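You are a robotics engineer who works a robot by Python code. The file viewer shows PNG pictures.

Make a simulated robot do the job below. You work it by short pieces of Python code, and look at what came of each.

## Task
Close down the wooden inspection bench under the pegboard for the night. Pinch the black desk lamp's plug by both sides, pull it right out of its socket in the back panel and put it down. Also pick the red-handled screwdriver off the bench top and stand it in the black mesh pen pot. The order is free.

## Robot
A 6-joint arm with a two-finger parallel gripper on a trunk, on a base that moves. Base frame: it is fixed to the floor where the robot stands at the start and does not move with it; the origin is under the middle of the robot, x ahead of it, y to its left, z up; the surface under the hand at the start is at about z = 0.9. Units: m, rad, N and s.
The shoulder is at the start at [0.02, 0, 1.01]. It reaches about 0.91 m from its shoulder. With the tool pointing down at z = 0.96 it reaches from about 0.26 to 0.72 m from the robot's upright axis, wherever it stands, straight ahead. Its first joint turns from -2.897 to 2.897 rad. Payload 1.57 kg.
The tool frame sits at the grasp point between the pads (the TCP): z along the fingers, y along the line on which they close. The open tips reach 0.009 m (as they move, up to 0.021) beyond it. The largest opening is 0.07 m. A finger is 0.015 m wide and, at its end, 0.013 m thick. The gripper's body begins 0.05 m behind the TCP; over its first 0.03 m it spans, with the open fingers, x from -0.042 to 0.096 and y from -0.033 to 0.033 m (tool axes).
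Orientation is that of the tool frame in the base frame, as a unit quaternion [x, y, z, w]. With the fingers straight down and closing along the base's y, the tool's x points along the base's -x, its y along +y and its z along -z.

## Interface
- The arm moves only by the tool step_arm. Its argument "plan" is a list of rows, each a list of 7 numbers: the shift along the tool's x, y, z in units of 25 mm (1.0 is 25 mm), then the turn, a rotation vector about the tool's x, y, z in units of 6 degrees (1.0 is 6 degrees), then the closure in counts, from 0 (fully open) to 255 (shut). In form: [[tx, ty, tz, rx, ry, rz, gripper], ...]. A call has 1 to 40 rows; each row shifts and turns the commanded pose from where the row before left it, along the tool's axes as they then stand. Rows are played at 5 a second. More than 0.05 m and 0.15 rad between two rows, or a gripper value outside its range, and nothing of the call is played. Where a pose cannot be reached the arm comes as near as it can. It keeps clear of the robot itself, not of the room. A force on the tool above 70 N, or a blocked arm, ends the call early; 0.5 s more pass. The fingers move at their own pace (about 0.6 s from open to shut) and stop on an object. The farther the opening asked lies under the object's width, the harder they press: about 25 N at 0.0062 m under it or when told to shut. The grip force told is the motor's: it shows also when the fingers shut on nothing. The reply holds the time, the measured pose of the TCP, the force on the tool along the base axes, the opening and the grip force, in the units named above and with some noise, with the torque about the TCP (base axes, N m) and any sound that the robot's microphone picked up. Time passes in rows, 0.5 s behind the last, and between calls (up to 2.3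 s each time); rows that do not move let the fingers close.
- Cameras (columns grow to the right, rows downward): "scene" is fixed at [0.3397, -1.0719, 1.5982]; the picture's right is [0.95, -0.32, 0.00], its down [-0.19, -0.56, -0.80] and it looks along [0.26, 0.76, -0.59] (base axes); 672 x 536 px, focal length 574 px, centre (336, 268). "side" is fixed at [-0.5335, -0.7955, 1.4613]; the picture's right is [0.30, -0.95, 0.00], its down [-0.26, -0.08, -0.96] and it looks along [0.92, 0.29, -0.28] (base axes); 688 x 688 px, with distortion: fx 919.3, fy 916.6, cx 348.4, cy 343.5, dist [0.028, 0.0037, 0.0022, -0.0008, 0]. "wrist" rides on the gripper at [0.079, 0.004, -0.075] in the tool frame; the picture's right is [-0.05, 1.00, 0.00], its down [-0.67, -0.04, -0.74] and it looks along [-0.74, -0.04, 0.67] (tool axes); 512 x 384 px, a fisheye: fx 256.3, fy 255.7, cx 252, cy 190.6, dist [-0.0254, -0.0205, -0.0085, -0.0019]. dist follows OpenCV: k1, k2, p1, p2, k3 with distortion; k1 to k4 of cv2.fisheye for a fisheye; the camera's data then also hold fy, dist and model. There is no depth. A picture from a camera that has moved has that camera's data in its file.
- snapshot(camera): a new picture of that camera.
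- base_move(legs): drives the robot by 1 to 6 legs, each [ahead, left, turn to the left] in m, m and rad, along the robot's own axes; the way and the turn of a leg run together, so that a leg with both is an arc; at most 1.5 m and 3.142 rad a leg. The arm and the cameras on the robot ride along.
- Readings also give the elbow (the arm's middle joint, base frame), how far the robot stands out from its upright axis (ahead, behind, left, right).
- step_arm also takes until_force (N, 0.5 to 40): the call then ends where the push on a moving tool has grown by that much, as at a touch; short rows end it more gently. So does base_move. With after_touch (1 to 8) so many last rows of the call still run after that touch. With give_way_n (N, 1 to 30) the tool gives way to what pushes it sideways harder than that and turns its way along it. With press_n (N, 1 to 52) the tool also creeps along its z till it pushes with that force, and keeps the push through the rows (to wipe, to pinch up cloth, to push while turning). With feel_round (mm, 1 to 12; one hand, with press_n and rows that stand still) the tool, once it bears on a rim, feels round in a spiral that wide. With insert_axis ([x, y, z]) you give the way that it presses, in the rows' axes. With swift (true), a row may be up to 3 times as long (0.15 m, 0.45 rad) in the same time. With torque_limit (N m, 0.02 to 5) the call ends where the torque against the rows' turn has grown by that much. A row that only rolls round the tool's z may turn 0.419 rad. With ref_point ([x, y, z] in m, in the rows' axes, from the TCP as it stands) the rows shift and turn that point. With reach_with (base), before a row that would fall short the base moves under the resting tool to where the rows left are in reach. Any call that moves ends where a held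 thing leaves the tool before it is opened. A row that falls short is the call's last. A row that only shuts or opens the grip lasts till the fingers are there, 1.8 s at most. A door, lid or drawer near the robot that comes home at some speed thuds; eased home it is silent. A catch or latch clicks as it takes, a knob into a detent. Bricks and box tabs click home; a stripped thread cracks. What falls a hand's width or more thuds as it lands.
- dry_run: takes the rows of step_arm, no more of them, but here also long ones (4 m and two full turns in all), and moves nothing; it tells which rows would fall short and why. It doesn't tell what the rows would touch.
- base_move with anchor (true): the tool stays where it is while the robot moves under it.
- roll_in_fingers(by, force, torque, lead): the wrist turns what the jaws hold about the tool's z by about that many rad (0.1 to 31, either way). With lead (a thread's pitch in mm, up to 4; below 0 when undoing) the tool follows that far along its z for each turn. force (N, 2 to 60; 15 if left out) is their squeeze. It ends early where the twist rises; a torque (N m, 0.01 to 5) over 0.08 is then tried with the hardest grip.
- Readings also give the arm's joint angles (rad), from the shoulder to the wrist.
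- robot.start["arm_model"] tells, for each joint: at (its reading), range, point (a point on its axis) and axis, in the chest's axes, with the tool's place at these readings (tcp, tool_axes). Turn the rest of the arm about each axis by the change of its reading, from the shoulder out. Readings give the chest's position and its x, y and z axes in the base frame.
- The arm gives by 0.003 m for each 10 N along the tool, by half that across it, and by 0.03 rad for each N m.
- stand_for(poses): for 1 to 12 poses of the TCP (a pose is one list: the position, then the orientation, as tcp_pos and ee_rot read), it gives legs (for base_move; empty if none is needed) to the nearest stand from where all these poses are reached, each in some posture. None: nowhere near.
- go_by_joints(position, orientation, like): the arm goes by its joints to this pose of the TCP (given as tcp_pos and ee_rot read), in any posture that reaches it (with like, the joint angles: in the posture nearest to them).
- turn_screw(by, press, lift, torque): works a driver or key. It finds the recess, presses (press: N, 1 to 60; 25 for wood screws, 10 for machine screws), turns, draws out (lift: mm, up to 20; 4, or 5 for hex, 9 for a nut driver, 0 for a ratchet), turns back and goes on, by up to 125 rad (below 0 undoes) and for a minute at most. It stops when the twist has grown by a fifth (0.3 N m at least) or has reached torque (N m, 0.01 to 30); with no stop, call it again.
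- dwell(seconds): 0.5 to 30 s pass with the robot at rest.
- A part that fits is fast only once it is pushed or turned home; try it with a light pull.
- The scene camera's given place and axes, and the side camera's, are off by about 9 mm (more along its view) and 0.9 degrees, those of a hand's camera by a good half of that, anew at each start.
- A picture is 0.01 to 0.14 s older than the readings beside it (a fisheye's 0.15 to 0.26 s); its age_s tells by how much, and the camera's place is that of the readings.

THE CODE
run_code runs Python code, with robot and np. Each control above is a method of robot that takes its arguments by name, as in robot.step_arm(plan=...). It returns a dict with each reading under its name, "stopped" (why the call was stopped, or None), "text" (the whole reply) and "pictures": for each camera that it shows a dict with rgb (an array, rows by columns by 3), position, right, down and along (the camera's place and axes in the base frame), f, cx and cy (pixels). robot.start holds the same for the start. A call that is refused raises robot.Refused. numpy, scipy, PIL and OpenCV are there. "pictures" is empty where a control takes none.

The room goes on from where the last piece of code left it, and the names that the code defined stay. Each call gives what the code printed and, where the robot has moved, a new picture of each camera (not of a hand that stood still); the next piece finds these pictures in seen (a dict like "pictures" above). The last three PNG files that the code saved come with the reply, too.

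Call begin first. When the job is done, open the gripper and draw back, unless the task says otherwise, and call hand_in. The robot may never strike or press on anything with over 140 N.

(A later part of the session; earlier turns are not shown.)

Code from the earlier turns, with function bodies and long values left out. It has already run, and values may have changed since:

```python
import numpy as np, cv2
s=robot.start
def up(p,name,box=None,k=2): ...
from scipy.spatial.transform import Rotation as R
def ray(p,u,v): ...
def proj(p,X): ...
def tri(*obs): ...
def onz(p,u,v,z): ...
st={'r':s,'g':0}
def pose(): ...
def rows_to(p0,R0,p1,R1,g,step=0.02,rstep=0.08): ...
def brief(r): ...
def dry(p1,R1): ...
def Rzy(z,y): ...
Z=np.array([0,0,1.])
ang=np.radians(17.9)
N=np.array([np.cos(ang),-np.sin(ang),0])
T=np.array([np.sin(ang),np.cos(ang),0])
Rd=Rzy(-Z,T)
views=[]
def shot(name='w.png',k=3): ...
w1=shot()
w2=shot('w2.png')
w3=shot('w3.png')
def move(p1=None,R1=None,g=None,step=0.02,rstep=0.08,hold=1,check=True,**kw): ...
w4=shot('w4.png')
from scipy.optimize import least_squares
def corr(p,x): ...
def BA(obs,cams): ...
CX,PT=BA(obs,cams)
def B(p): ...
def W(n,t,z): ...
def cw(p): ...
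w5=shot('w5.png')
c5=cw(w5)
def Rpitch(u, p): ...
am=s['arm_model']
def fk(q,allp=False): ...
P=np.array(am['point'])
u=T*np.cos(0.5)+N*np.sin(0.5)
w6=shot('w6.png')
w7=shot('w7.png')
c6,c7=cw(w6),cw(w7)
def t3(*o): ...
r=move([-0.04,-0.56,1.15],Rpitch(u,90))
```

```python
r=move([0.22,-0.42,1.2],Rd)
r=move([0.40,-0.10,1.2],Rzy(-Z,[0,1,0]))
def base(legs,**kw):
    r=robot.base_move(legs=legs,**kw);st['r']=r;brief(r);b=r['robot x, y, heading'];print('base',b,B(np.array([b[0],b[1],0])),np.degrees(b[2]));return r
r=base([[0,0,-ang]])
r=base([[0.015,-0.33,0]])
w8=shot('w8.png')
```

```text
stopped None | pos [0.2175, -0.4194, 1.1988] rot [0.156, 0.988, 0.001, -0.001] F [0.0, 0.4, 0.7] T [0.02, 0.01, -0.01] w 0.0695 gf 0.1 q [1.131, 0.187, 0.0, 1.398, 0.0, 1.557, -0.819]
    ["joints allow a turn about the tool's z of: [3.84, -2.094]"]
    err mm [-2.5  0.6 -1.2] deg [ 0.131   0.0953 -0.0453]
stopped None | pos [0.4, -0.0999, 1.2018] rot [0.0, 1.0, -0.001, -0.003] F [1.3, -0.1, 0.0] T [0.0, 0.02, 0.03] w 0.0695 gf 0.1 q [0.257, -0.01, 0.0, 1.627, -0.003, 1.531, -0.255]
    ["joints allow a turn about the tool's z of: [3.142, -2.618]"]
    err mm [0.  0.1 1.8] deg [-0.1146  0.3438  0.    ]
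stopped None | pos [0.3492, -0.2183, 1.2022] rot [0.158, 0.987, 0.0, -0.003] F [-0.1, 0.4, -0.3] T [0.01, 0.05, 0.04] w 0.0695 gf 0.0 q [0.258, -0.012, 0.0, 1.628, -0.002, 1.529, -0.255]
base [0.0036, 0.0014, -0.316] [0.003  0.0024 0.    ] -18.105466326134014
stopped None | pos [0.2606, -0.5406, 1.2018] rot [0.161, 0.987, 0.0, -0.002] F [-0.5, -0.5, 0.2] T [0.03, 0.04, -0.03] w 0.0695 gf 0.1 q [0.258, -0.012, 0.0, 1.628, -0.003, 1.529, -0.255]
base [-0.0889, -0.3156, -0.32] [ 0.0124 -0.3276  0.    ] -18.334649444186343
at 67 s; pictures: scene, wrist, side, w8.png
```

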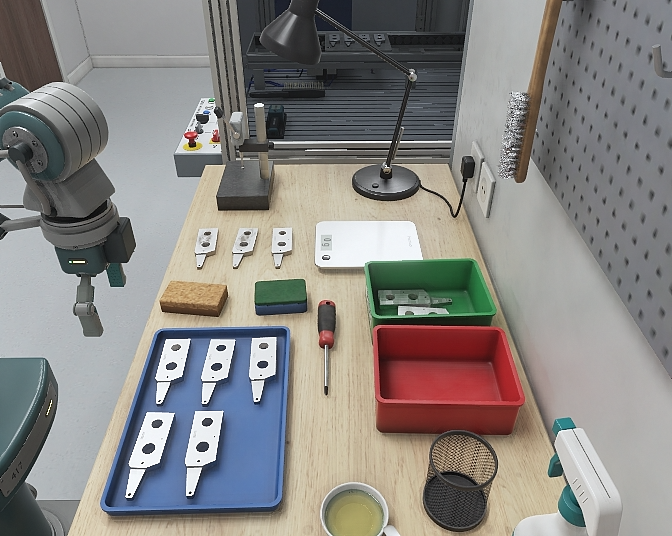

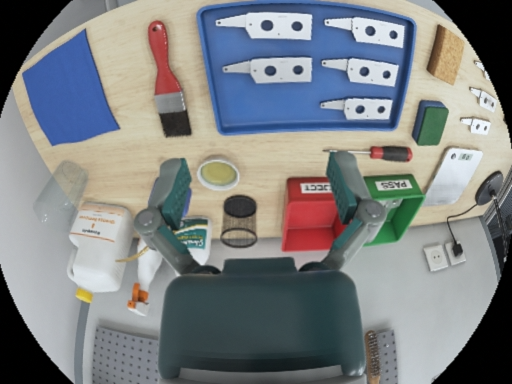

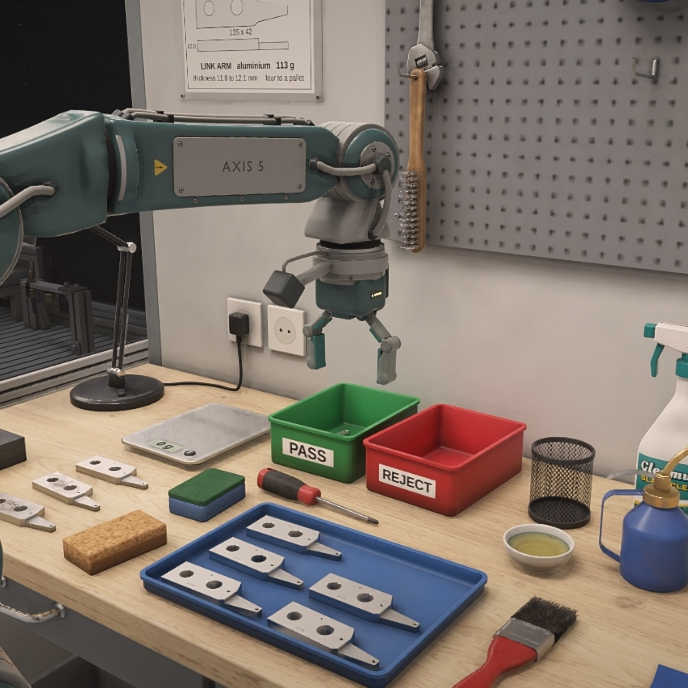

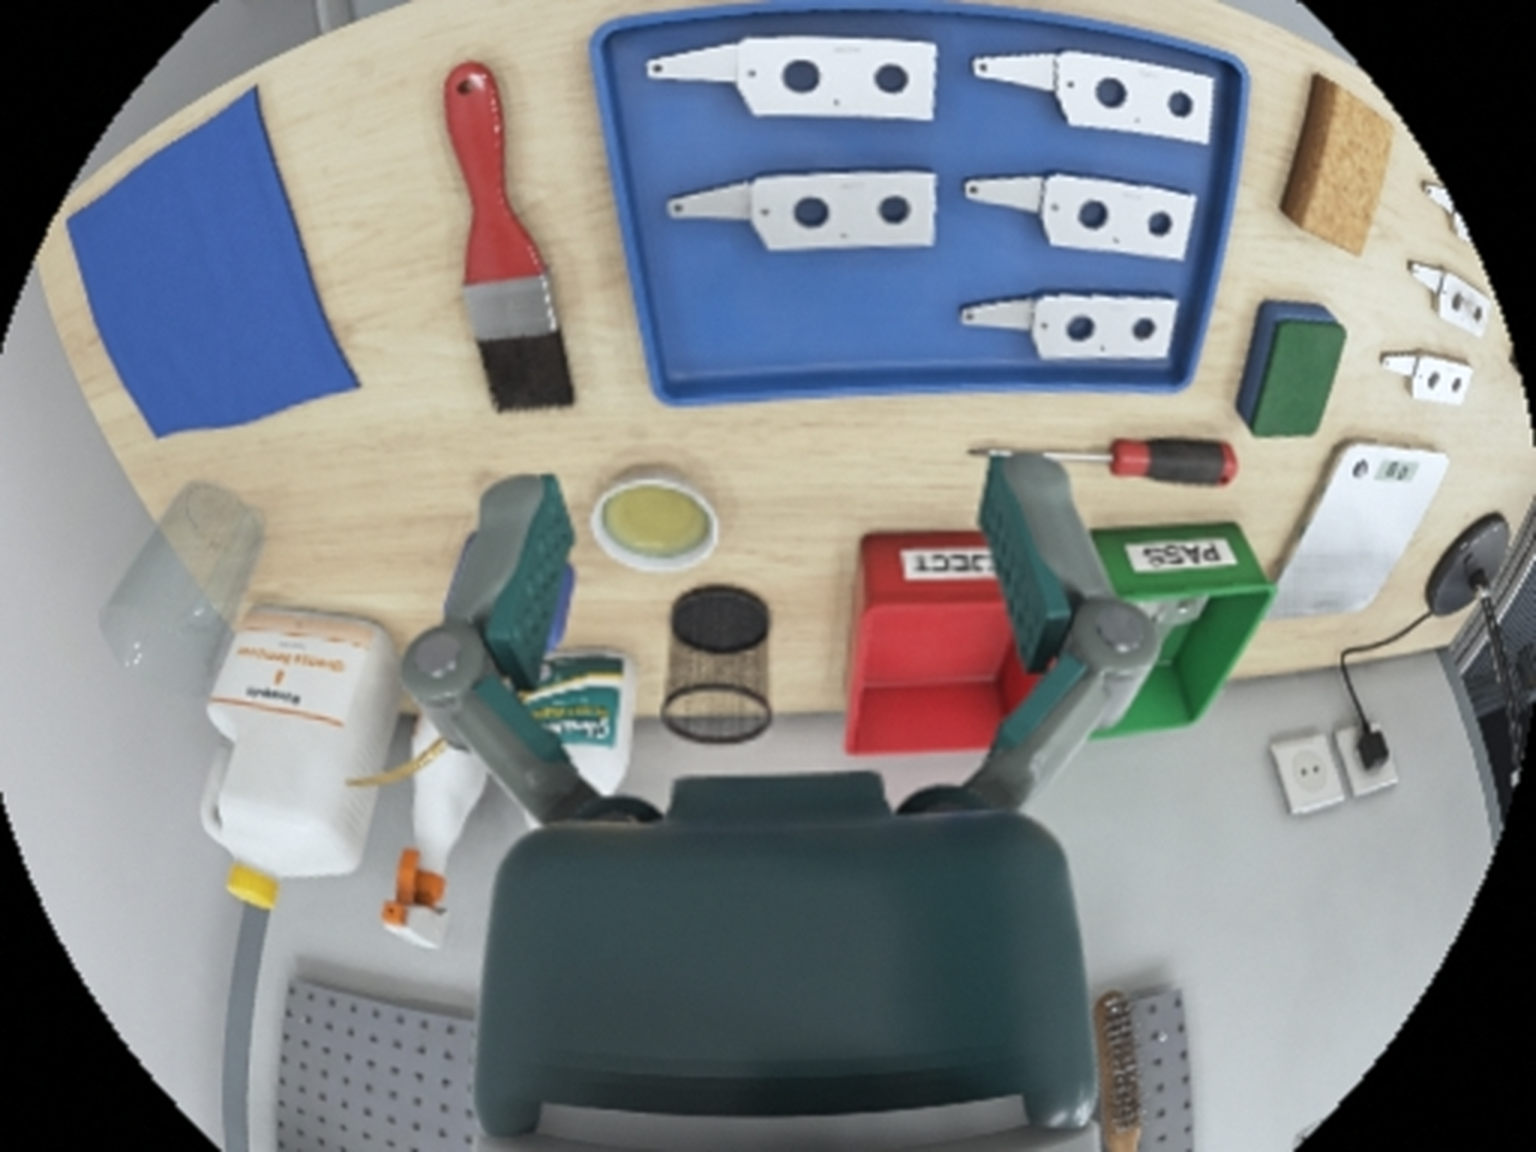

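```python
c8=cw(w8)
o8={'D2':(801,76),'E2':(811,212),'A1':(1143,328),'A2':(1080,327),'B1':(1160,223),'B2':(1093,214),'C1':(1180,104),'C2':(1110,93),'btn':(1360,468),'sock2':(1309,771),'pot top':(717,713),'pot bot':(720,620),'tip':(968,452)}
for k,v in o8.items(): print(k,proj(c8,PT[k])*3-v)
r=move(W(0.70,-0.48,1.12),Rpitch(N,70))
w9=shot('w9.png')
r=move(W(0.72,-0.45,1.06),Rpitch(N,60))
w10=shot('w10.png')
```

```text
D2 [10.424  -2.2496]
E2 [10.5229 -2.3612]
A1 [ 7.2842 -1.8056]
A2 [ 7.801  -2.0759]
B1 [ 7.0987 -0.3599]
B2 [ 8.0852 -0.875 ]
C1 [7.028  0.2943]
C2 [ 7.9284 -0.9713]
btn [ 2.9835 -1.8244]
sock2 [ 4.0701 -4.3903]
pot top [ 8.6706 -0.9424]
pot bot [ 7.5674 -1.9962]
tip [ 7.1967 -2.7931]
stopped None | pos [0.516, -0.6704, 1.1213] rot [0.155, 0.973, -0.028, 0.172] F [0.4, -0.3, -0.4] T [0.03, 0.02, -0.03] w 0.0695 gf 0.0 q [0.236, 0.674, 0.0, 0.909, 0.086, 1.218, -0.258]
    ["joints allow a turn about the tool's z of: [3.142, -2.618]"]
    err mm [-2.5849  1.5149  1.3   ] deg [-0.0822 -0.0366 -0.2142]
stopped None | pos [0.5473, -0.6489, 1.0604] rot [0.149, 0.955, -0.039, 0.254] F [0.7, -0.2, 0.1] T [0.03, -0.03, -0.03] w 0.0695 gf 0.0 q [0.194, 0.639, 0.0, 1.176, 0.143, 0.819, -0.276]
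    ["joints allow a turn about the tool's z of: [3.142, -2.618]"]
    err mm [0.4625 0.6142 0.4   ] deg [0.1336 0.1909 0.1827]
at 74 s; pictures: scene, wrist, side, w9.png, w10.png
```

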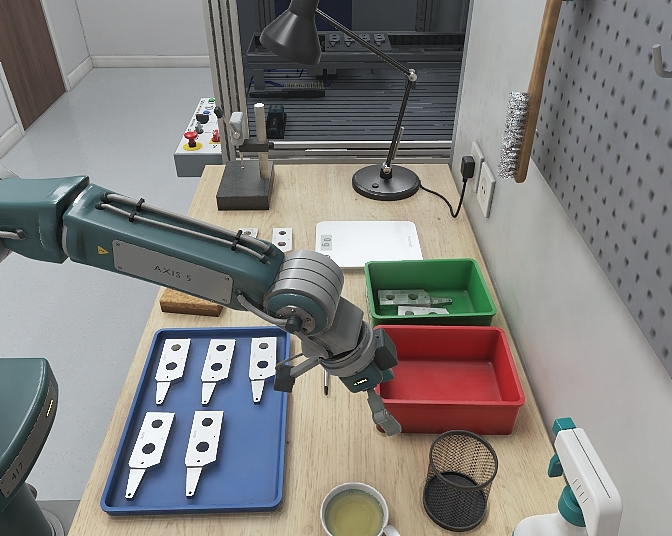

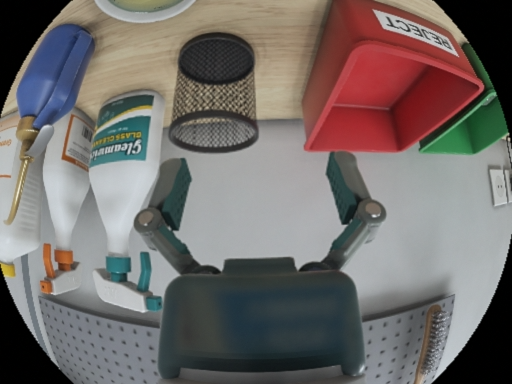

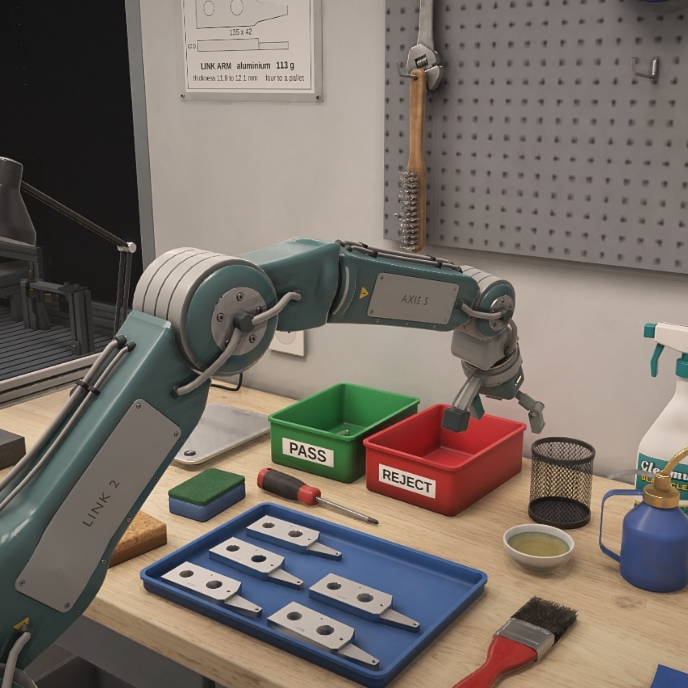

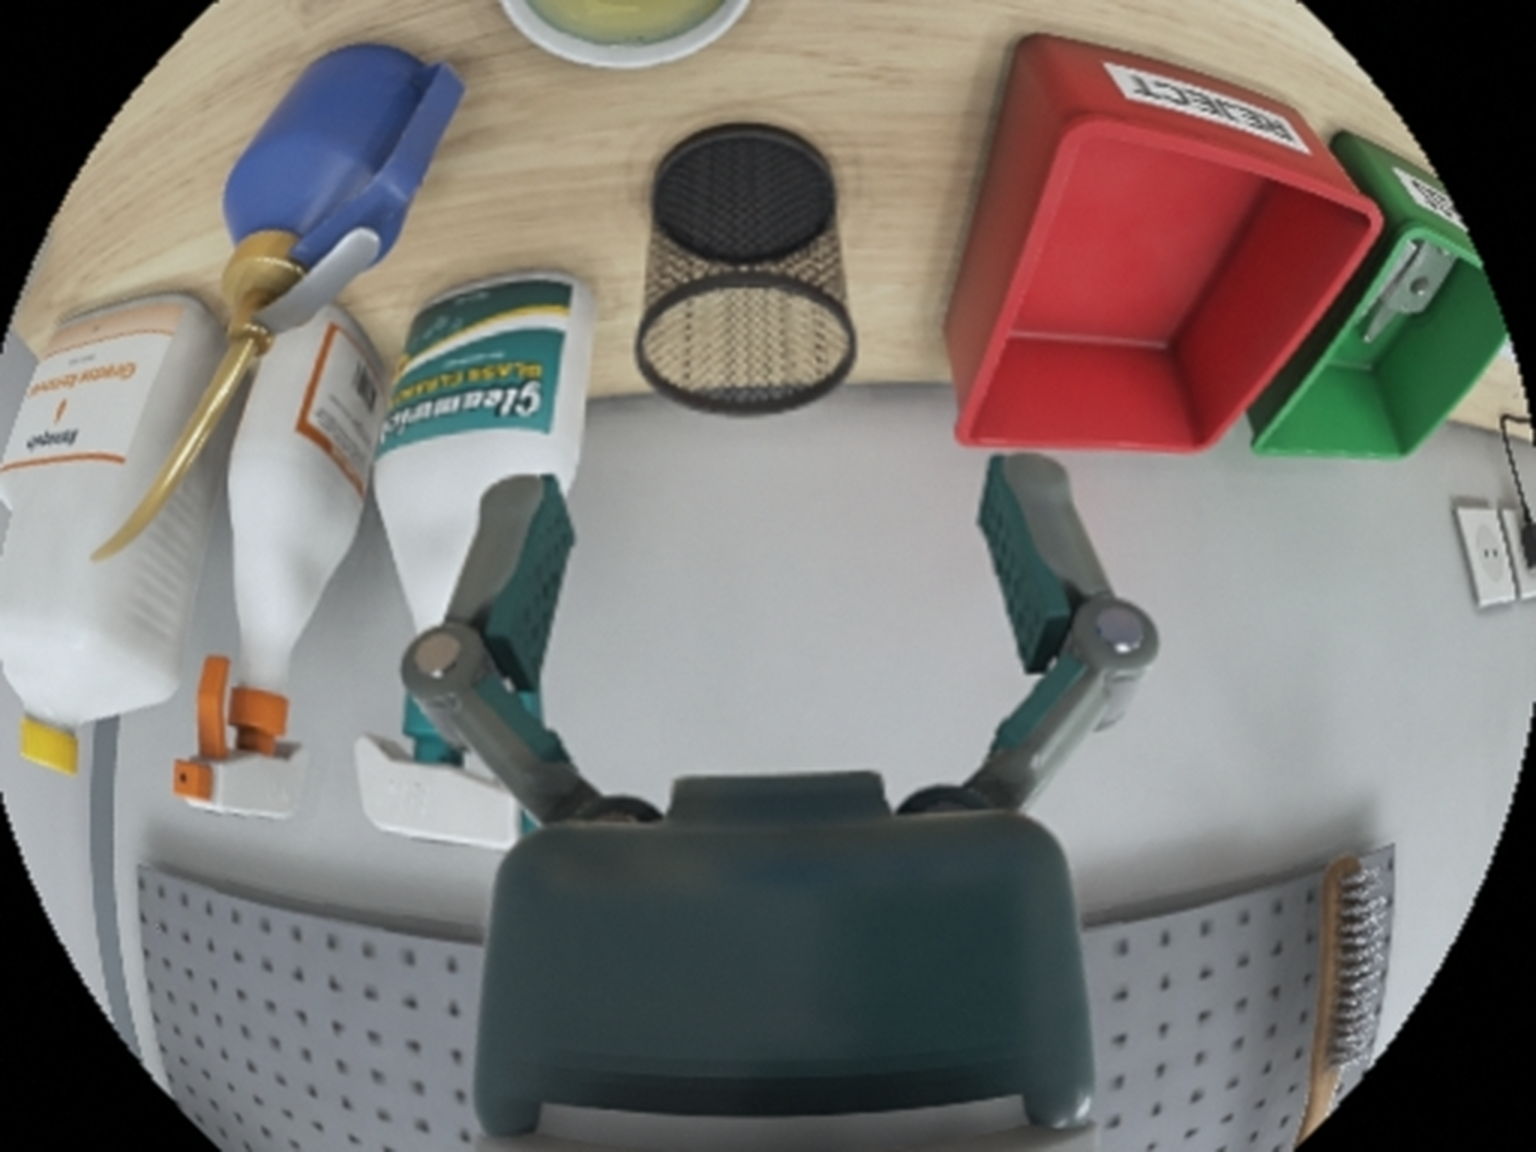

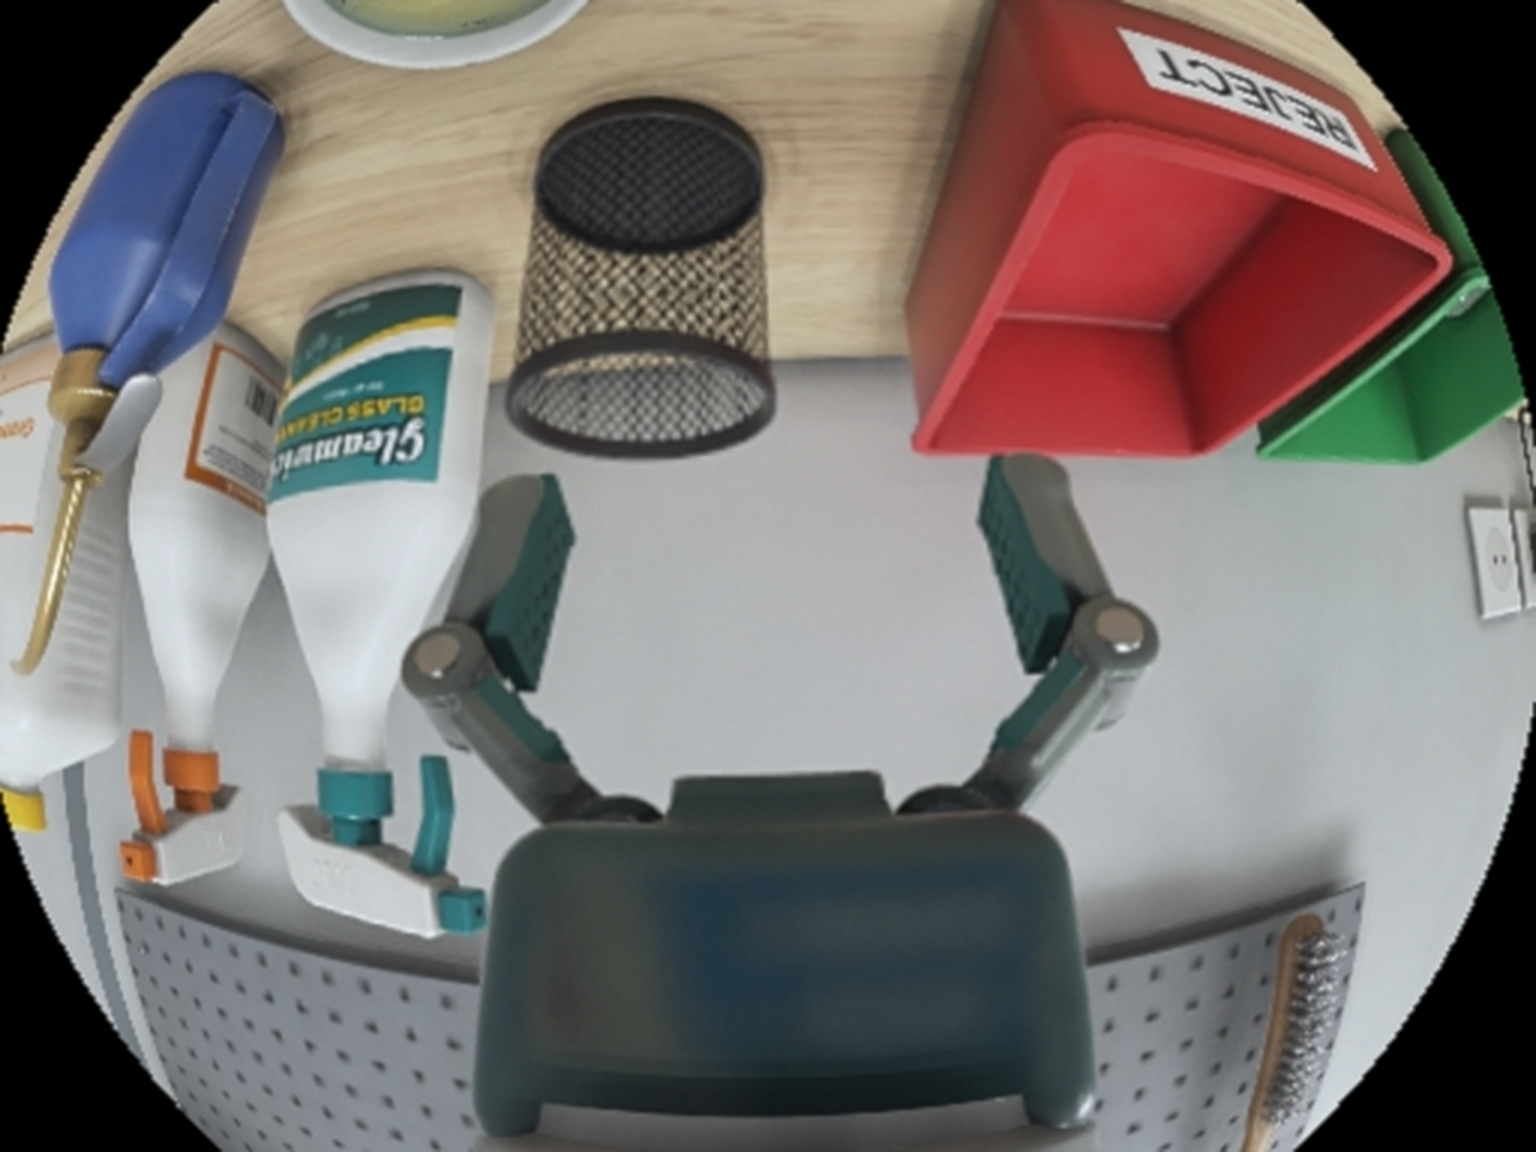

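```python
c9,c10=cw(w9),cw(w10)
def fitcirc(ob,x0):
    def res(x):
        out=[]
        for c,pts in ob:
            for u,v in pts:
                p=B(onz(c,u/3,v/3,x[2]));out.append(np.hypot(p[0]-x[0],p[1]-x[1])-x[3])
        return np.array(out)*1000
    so=least_squares(res,x0,x_scale=.01);return so.x,so.fun.round(1)
print(fitcirc([(c8,[(664,714),(771,712),(717,741),(717,686)]),(c9,[(640,350),(853,344),(747,409),(747,279)]),(c10,[(512,405),(771,400),(640,452),(645,340)])],[.81,-.49,.99,.04]))
print(fitcirc([(c8,[(674,620),(767,618),(720,650),(720,589)]),(c9,[(655,198),(833,192),(745,260),(745,130)]),(c10,[(538,185),(761,178),(648,247),(652,106)])],[.81,-.49,.9,.04]))
print('nozzle',t3((c10,463,910),(c9,530,840)))
print('oil tip',t3((c10,18,668),(c9,95,558),(c8,348,783)))
for k,v in o8.items(): print(k,B(onz(c8,v[0]/3,v[1]/3,PT[k][2]))-B(PT[k]))
r=move(W(0.68,-0.42,1.13),Rpitch(N,75))
r=move(W(0.63,-0.22,1.10),Rpitch(-T*np.cos(0.8)*-1+N*np.sin(0.8),90))
r=move(W(0.647,-0.17,1.03),Rzy(-Z,-N))
w11=shot('w11.png')
```

```text
(array([ 0.8131, -0.4927,  0.9925,  0.0397]), array([ 4.8, -4.5, -1.2,  2. , -3.4,  2.7,  0.8, -0.9, -2.3,  0.9,  1. ,
        0.3]))
(array([ 0.8152, -0.4929,  0.9022,  0.0397]), array([ 3.3, -6.8, -0.8,  2.4, -3.8,  3. ,  1.2, -0.2, -1.5,  1.6,  1.1,
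        0.4]))
nozzle (array([ 0.671 , -0.8346,  1.1635]), array([ 0.8951, -0.5879,  1.1635]), array([0.0007, 0.0007]))
oil tip (array([ 0.5051, -0.9733,  1.0751]), array([ 0.7798, -0.7709,  1.0751]), array([0.0034, 0.0016, 0.003 ]))
D2 [ 0.001  -0.0049  0.    ]
E2 [ 0.0011 -0.0054  0.    ]
A1 [ 0.0016 -0.0048  0.    ]
A2 [ 0.0016 -0.0048  0.    ]
B1 [ 0.0008 -0.0046 -0.    ]
B2 [ 0.001  -0.0048  0.    ]
C1 [ 0.0008 -0.0045  0.    ]
C2 [ 0.0013 -0.0045  0.    ]
btn [ 0.002  -0.0029  0.    ]
sock2 [0.0099 0.0002 0.    ]
pot top [ 0.0009 -0.0066  0.    ]
pot bot [ 0.0022 -0.0064  0.    ]
tip [ 0.0022 -0.0047  0.    ]
stopped None | pos [0.5177, -0.6075, 1.1305] rot [0.156, 0.979, -0.023, 0.13] F [0.4, 1.3, 0.3] T [-0.03, 0.03, -0.03] w 0.0695 gf 0.1 q [0.141, 0.625, 0.0, 0.958, 0.035, 1.297, -0.15]
    ["joints allow a turn about the tool's z of: [3.142, -2.793]"]
    err mm [-0.2944  1.1721  0.5   ] deg [-0.296  -0.0813 -0.2413]
stopped None | pos [0.5321, -0.4027, 1.0982] rot [-0.228, 0.974, 0.004, -0.001] F [0.2, 0.0, 0.0] T [0.03, 0.0, -0.02] w 0.0695 gf 0.1 q [-0.187, 0.635, 0.0, 1.007, 0.007, 1.503, -0.595]
    ["joints allow a turn about the tool's z of: [3.491, -2.269]"]
    err mm [ 0.214   0.2854 -1.8   ] deg [0.4202 0.2157 0.0865]
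stopped None | pos [0.5649, -0.3618, 1.0321] rot [-0.59, 0.807, -0.001, -0.002] F [0.3, 0.2, 0.1] T [-0.01, 0.01, -0.01] w 0.0695 gf 0.2 q [-0.262, 0.749, 0.0, 0.997, -0.002, 1.396, -1.321]
    ["joints allow a turn about the tool's z of: [4.189, -1.571]"]
    err mm [ 1.469  -1.1692  2.1   ] deg [-0.2276  0.1179  0.2413]
at 82 s; pictures: scene, wrist, side, w11.png
```

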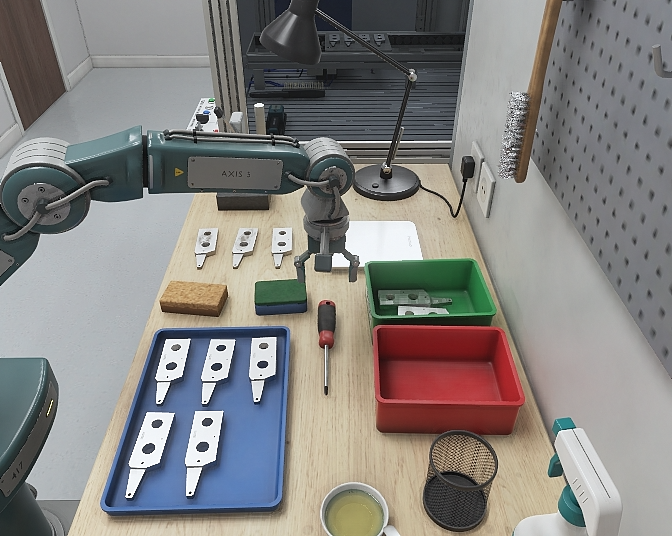

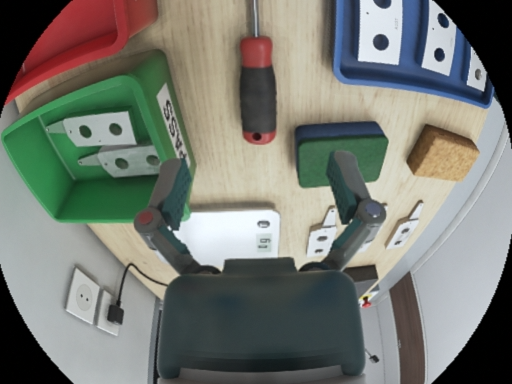

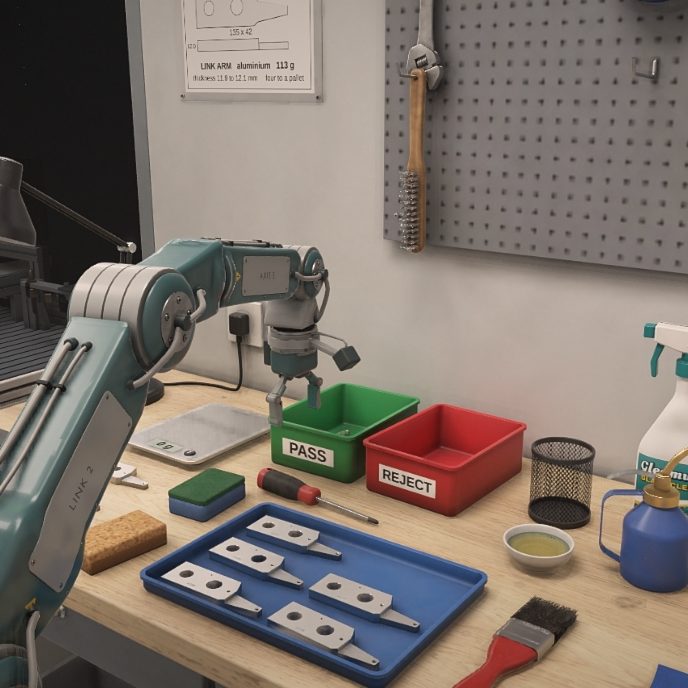

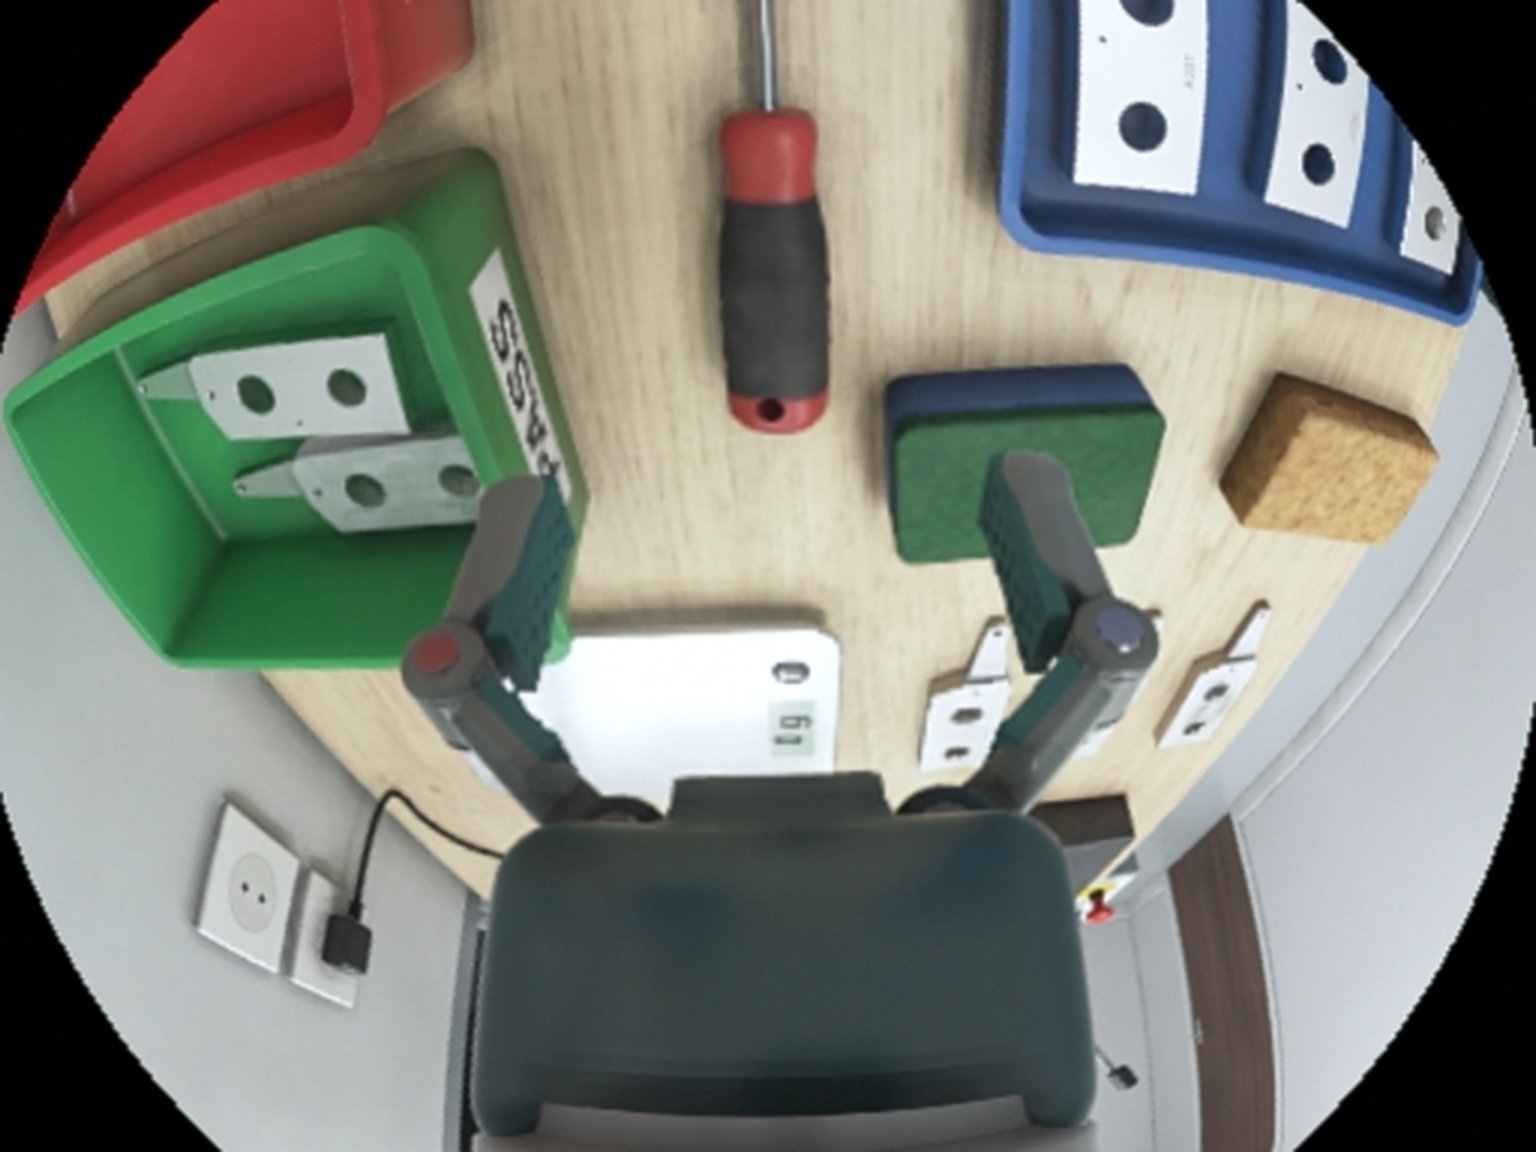

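```python
c1,c2,c3,c4,c11=[cw(w) for w in (w1,w2,w3,w4,w11)]
print('neck',t3((c1,830,297),(c3,881,157),(c4,722,88)))
print('red/black front',t3((c1,897,297),(c3,808,165),(c4,725,158),(c2,807,300)))
print('butt',t3((c1,1094,308),(c3,578,208),(c2,804,88)))
def edge(c,a,b,z):
    A=B(onz(c,a[0]/3,a[1]/3,z));Bb=B(onz(c,b[0]/3,b[1]/3,z));return ((A+Bb)/2).round(4),np.linalg.norm(A-Bb).round(4)
print('w11')
for a,b,z in [((720,135),(818,131),.909),((726,195),(815,191),.910),((720,270),(829,266),.912),((722,340),(831,336),.913),((728,400),(829,396),.914)]: print(edge(c11,a,b,z))
print('butt',B(onz(c11,778/3,433/3,.916)),'neck',B(onz(c11,768/3,110/3,.909)),'shaft',B(onz(c11,764/3,2/3,.906)))
for k,v in {'hole':(770,409),'A1':(1143,126),'B1':(1318,164),'G1':(458,481),'G2':(365,490),'btn':(791,672)}.items(): print(k,B(onz(c11,v[0]/3,v[1]/3,PT[k][2]))-B(PT[k]))
print('sponge',t3((c11,897,428),(c4,840,350)),B(onz(c11,897/3,428/3,.928)),B(onz(c11,905/3,560/3,.928)))
print('green rim',t3((c11,395,228),(c4,418,178)),t3((c1,838,555),(c4,418,178)), 'green foot',B(onz(c11,490/3,160/3,.9)),B(onz(c11,590/3,490/3,.9)))
print('green rim',B(onz(c11,415/3,250/3,.975)),B(onz(c11,572/3,640/3,.975)))
p,Rr=views[-1][1]
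def toolpt(c,q): return proj(c,p+Rr.apply(q))*3
for q in [(0,0,0),(0.0075,0.035,0.009),(0.0075,-0.035,0.009),(-0.0075,0.035,0.009),(-0.0075,-0.035,0.009)]: print(q,toolpt(c11,q),toolpt(w11,q))
```

```text
neck (array([ 0.5511, -0.3975,  0.91  ]), array([ 0.6466, -0.2089,  0.91  ]), array([0.0006, 0.0009, 0.001 ]))
red/black front (array([ 0.559 , -0.3753,  0.9146]), array([ 0.6473, -0.1853,  0.9146]), array([0.0031, 0.0015, 0.0016, 0.0026]))
butt (array([ 0.5853, -0.3008,  0.9126]), array([ 0.6494, -0.1063,  0.9126]), array([0.0025, 0.0014, 0.0019]))
w11
(array([ 0.6454, -0.2026,  0.909 ]), np.float64(0.026))
(array([ 0.646 , -0.1846,  0.91  ]), np.float64(0.0244))
(array([ 0.6462, -0.1615,  0.912 ]), np.float64(0.0313))
(array([ 0.6468, -0.1378,  0.913 ]), np.float64(0.033))
(array([ 0.6472, -0.1158,  0.914 ]), np.float64(0.0322))
butt [ 0.648  -0.1029  0.916 ] neck [ 0.6452 -0.2092  0.909 ] shaft [ 0.6443 -0.2409  0.906 ]
hole [-0.0012 -0.0003  0.    ]
A1 [-0.002  -0.0002  0.    ]
B1 [-0.002  -0.0002  0.    ]
G1 [-0.0013  0.0001  0.    ]
G2 [-0.0021 -0.0002  0.    ]
btn [-0.001   0.0006  0.    ]
sponge (array([ 0.547 , -0.3006,  0.9355]), array([ 0.6129, -0.1179,  0.9355]), array([0.0007, 0.0007])) [ 0.611  -0.1126  0.928 ] [ 0.604  -0.0514  0.928 ]
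green rim (array([ 0.6404, -0.42  ,  0.9463]), array([ 0.7384, -0.2028,  0.9463]), array([0.0008, 0.0008])) (array([ 0.6311, -0.4232,  0.9625]), array([ 0.7307, -0.2088,  0.9625]), array([0.0011, 0.0011])) green foot [ 0.7262 -0.2024  0.9   ] [ 0.7211 -0.0683  0.9   ]
green rim [ 0.7189 -0.2059  0.975 ] [ 0.7148 -0.073   0.975 ]
(0, 0, 0) [770.0345 550.8782] [753.519  554.6056]
(0.0075, 0.035, 0.009) [982.9281 469.2807] [987.3327 467.6076]
(0.0075, -0.035, 0.009) [554.0997 490.4876] [520.5773 486.8672]
(-0.0075, 0.035, 0.009) [971.1401 533.5181] [973.2638 538.033 ]
(-0.0075, -0.035, 0.009) [575.0942 551.9175] [544.5537 554.0391]
at 82 s; pictures: none, as the robot has not moved
```

```python
ax=W(0.645,-0.312,0.9025)-W(0.648,-0.104,0.915);ax/=np.linalg.norm(ax)
h=ax*[1,1,0];h/=np.linalg.norm(h)
Rg=Rzy(h*np.sin(np.radians(30))-Z*np.cos(np.radians(30)),-np.cross(Z,h))
print(Rg.as_matrix().T@np.c_[N,T,Z])
G=W(0.6468,-0.153,0.920)
r=move(G+Z*0.10,Rg,g=60)
r=move(G+Z*0.045,Rg,step=0.01,hold=2,until_force=8)
w12=shot('w12.png')
```

```text
[[-0.0125 -0.8659  0.5   ]
 [-0.9999  0.0144  0.    ]
 [-0.0072 -0.4999 -0.866 ]]
stopped None | pos [0.5682, -0.3435, 1.0201] rot [-0.562, 0.786, -0.152, -0.207] F [0.1, -0.6, -0.2] T [-0.04, 0.01, -0.01] w 0.0535 gf 0.1 q [-0.426, 0.906, 0.0, 0.813, -0.471, 1.642, -1.119]
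    ["joints allow a turn about the tool's z of: [4.014, -1.745]"]
    err mm [-0.2657  0.8922  0.1   ] deg [ 0.1056 -0.4158 -0.0468]
stopped None | pos [0.5679, -0.3448, 0.9634] rot [-0.563, 0.786, -0.147, -0.211] F [0.3, 0.1, -0.2] T [-0.03, 0.0, 0.03] w 0.0535 gf 0.1 q [-0.424, 0.939, 0.0, 0.909, -0.468, 1.532, -1.066]
    ['mean force: [0.1, -0.45, -0.4]', "joints allow a turn about the tool's z of: [4.014, -1.92]"]
    err mm [-0.5657 -0.4078 -1.6   ] deg [ 0.3214  0.2838 -0.1464]
at 87 s; pictures: scene, wrist, side, w12.png
```

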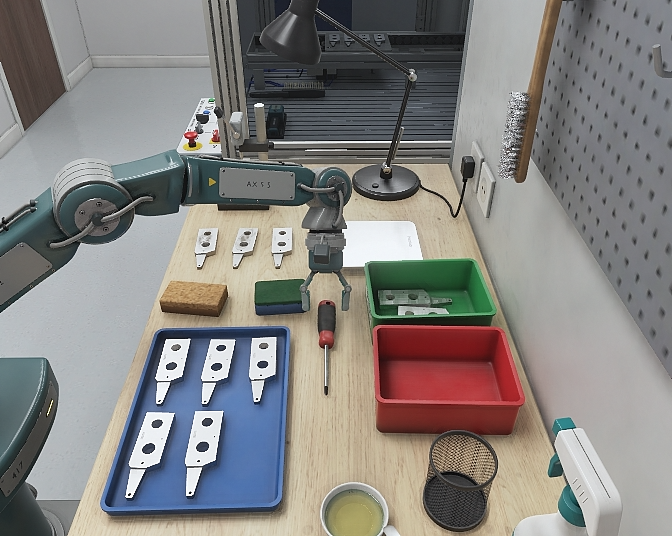

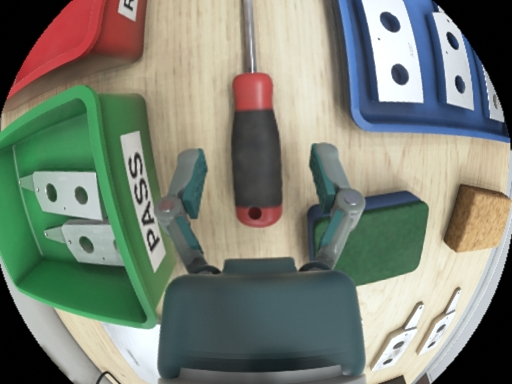

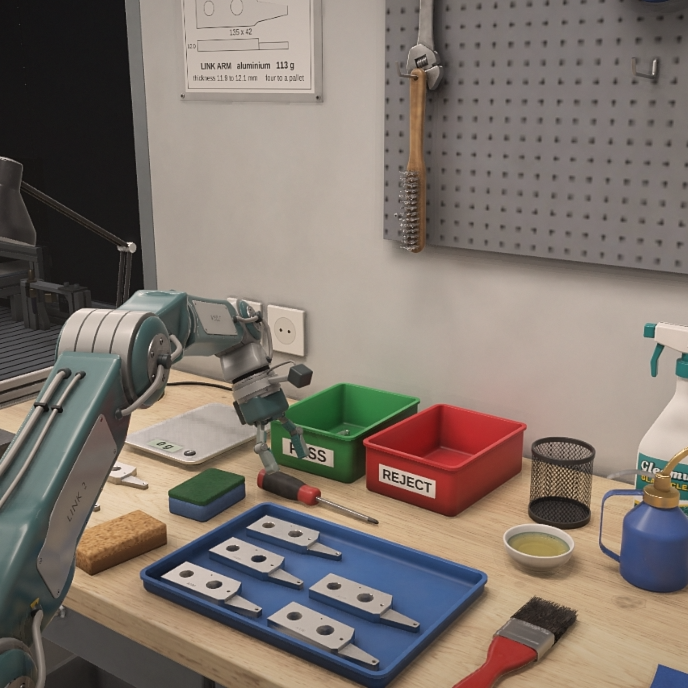

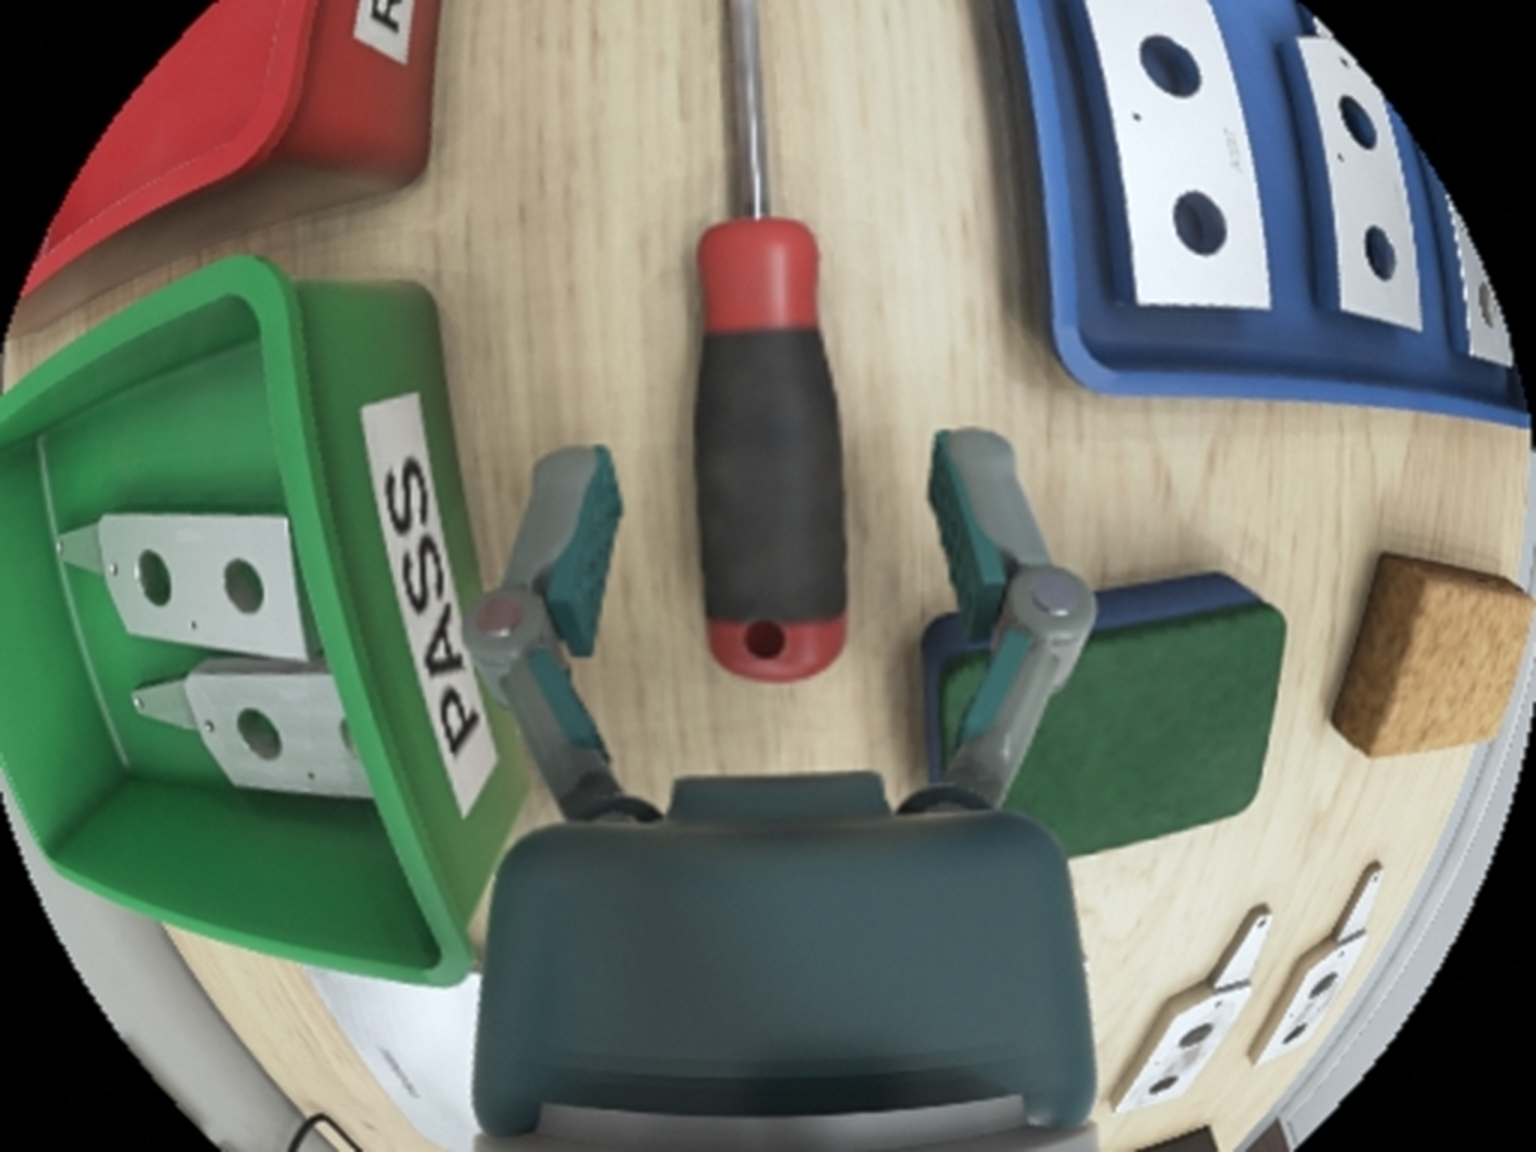

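```python
c12=cw(w12)
print(t3((c12,765,639),(c11,770,409)),t3((c12,759,220),(c11,768,110)),edge(c12,(696,480),(845,474),.913))
G=W(0.6465,-0.150,0.920)
r=move(G,Rg,step=0.006,hold=2,until_force=5)
w13=shot('w13.png')
```

```text
(array([ 0.581 , -0.3161,  0.9288]), array([ 0.65  , -0.1223,  0.9288]), array([0.0002, 0.0002])) (array([ 0.5495, -0.3986,  0.9138]), array([ 0.6454, -0.2104,  0.9138]), array([0.0001, 0.0001])) (array([ 0.6471, -0.154 ,  0.913 ]), np.float64(0.0328))
stopped None | pos [0.5682, -0.3415, 0.9216] rot [-0.562, 0.785, -0.153, -0.213] F [0.1, 0.6, 0.2] T [-0.01, -0.01, 0.02] w 0.0535 gf 0.1 q [-0.431, 0.984, 0.0, 0.949, -0.48, 1.461, -1.019]
    ['mean force: [0.53, -0.16, -0.43]', "joints allow a turn about the tool's z of: [4.014, -1.92]"]
    err mm [-0.9023 -0.0548  1.6   ] deg [-0.3884  0.0837 -0.0619]
at 89 s; pictures: scene, wrist, side, w13.png
```

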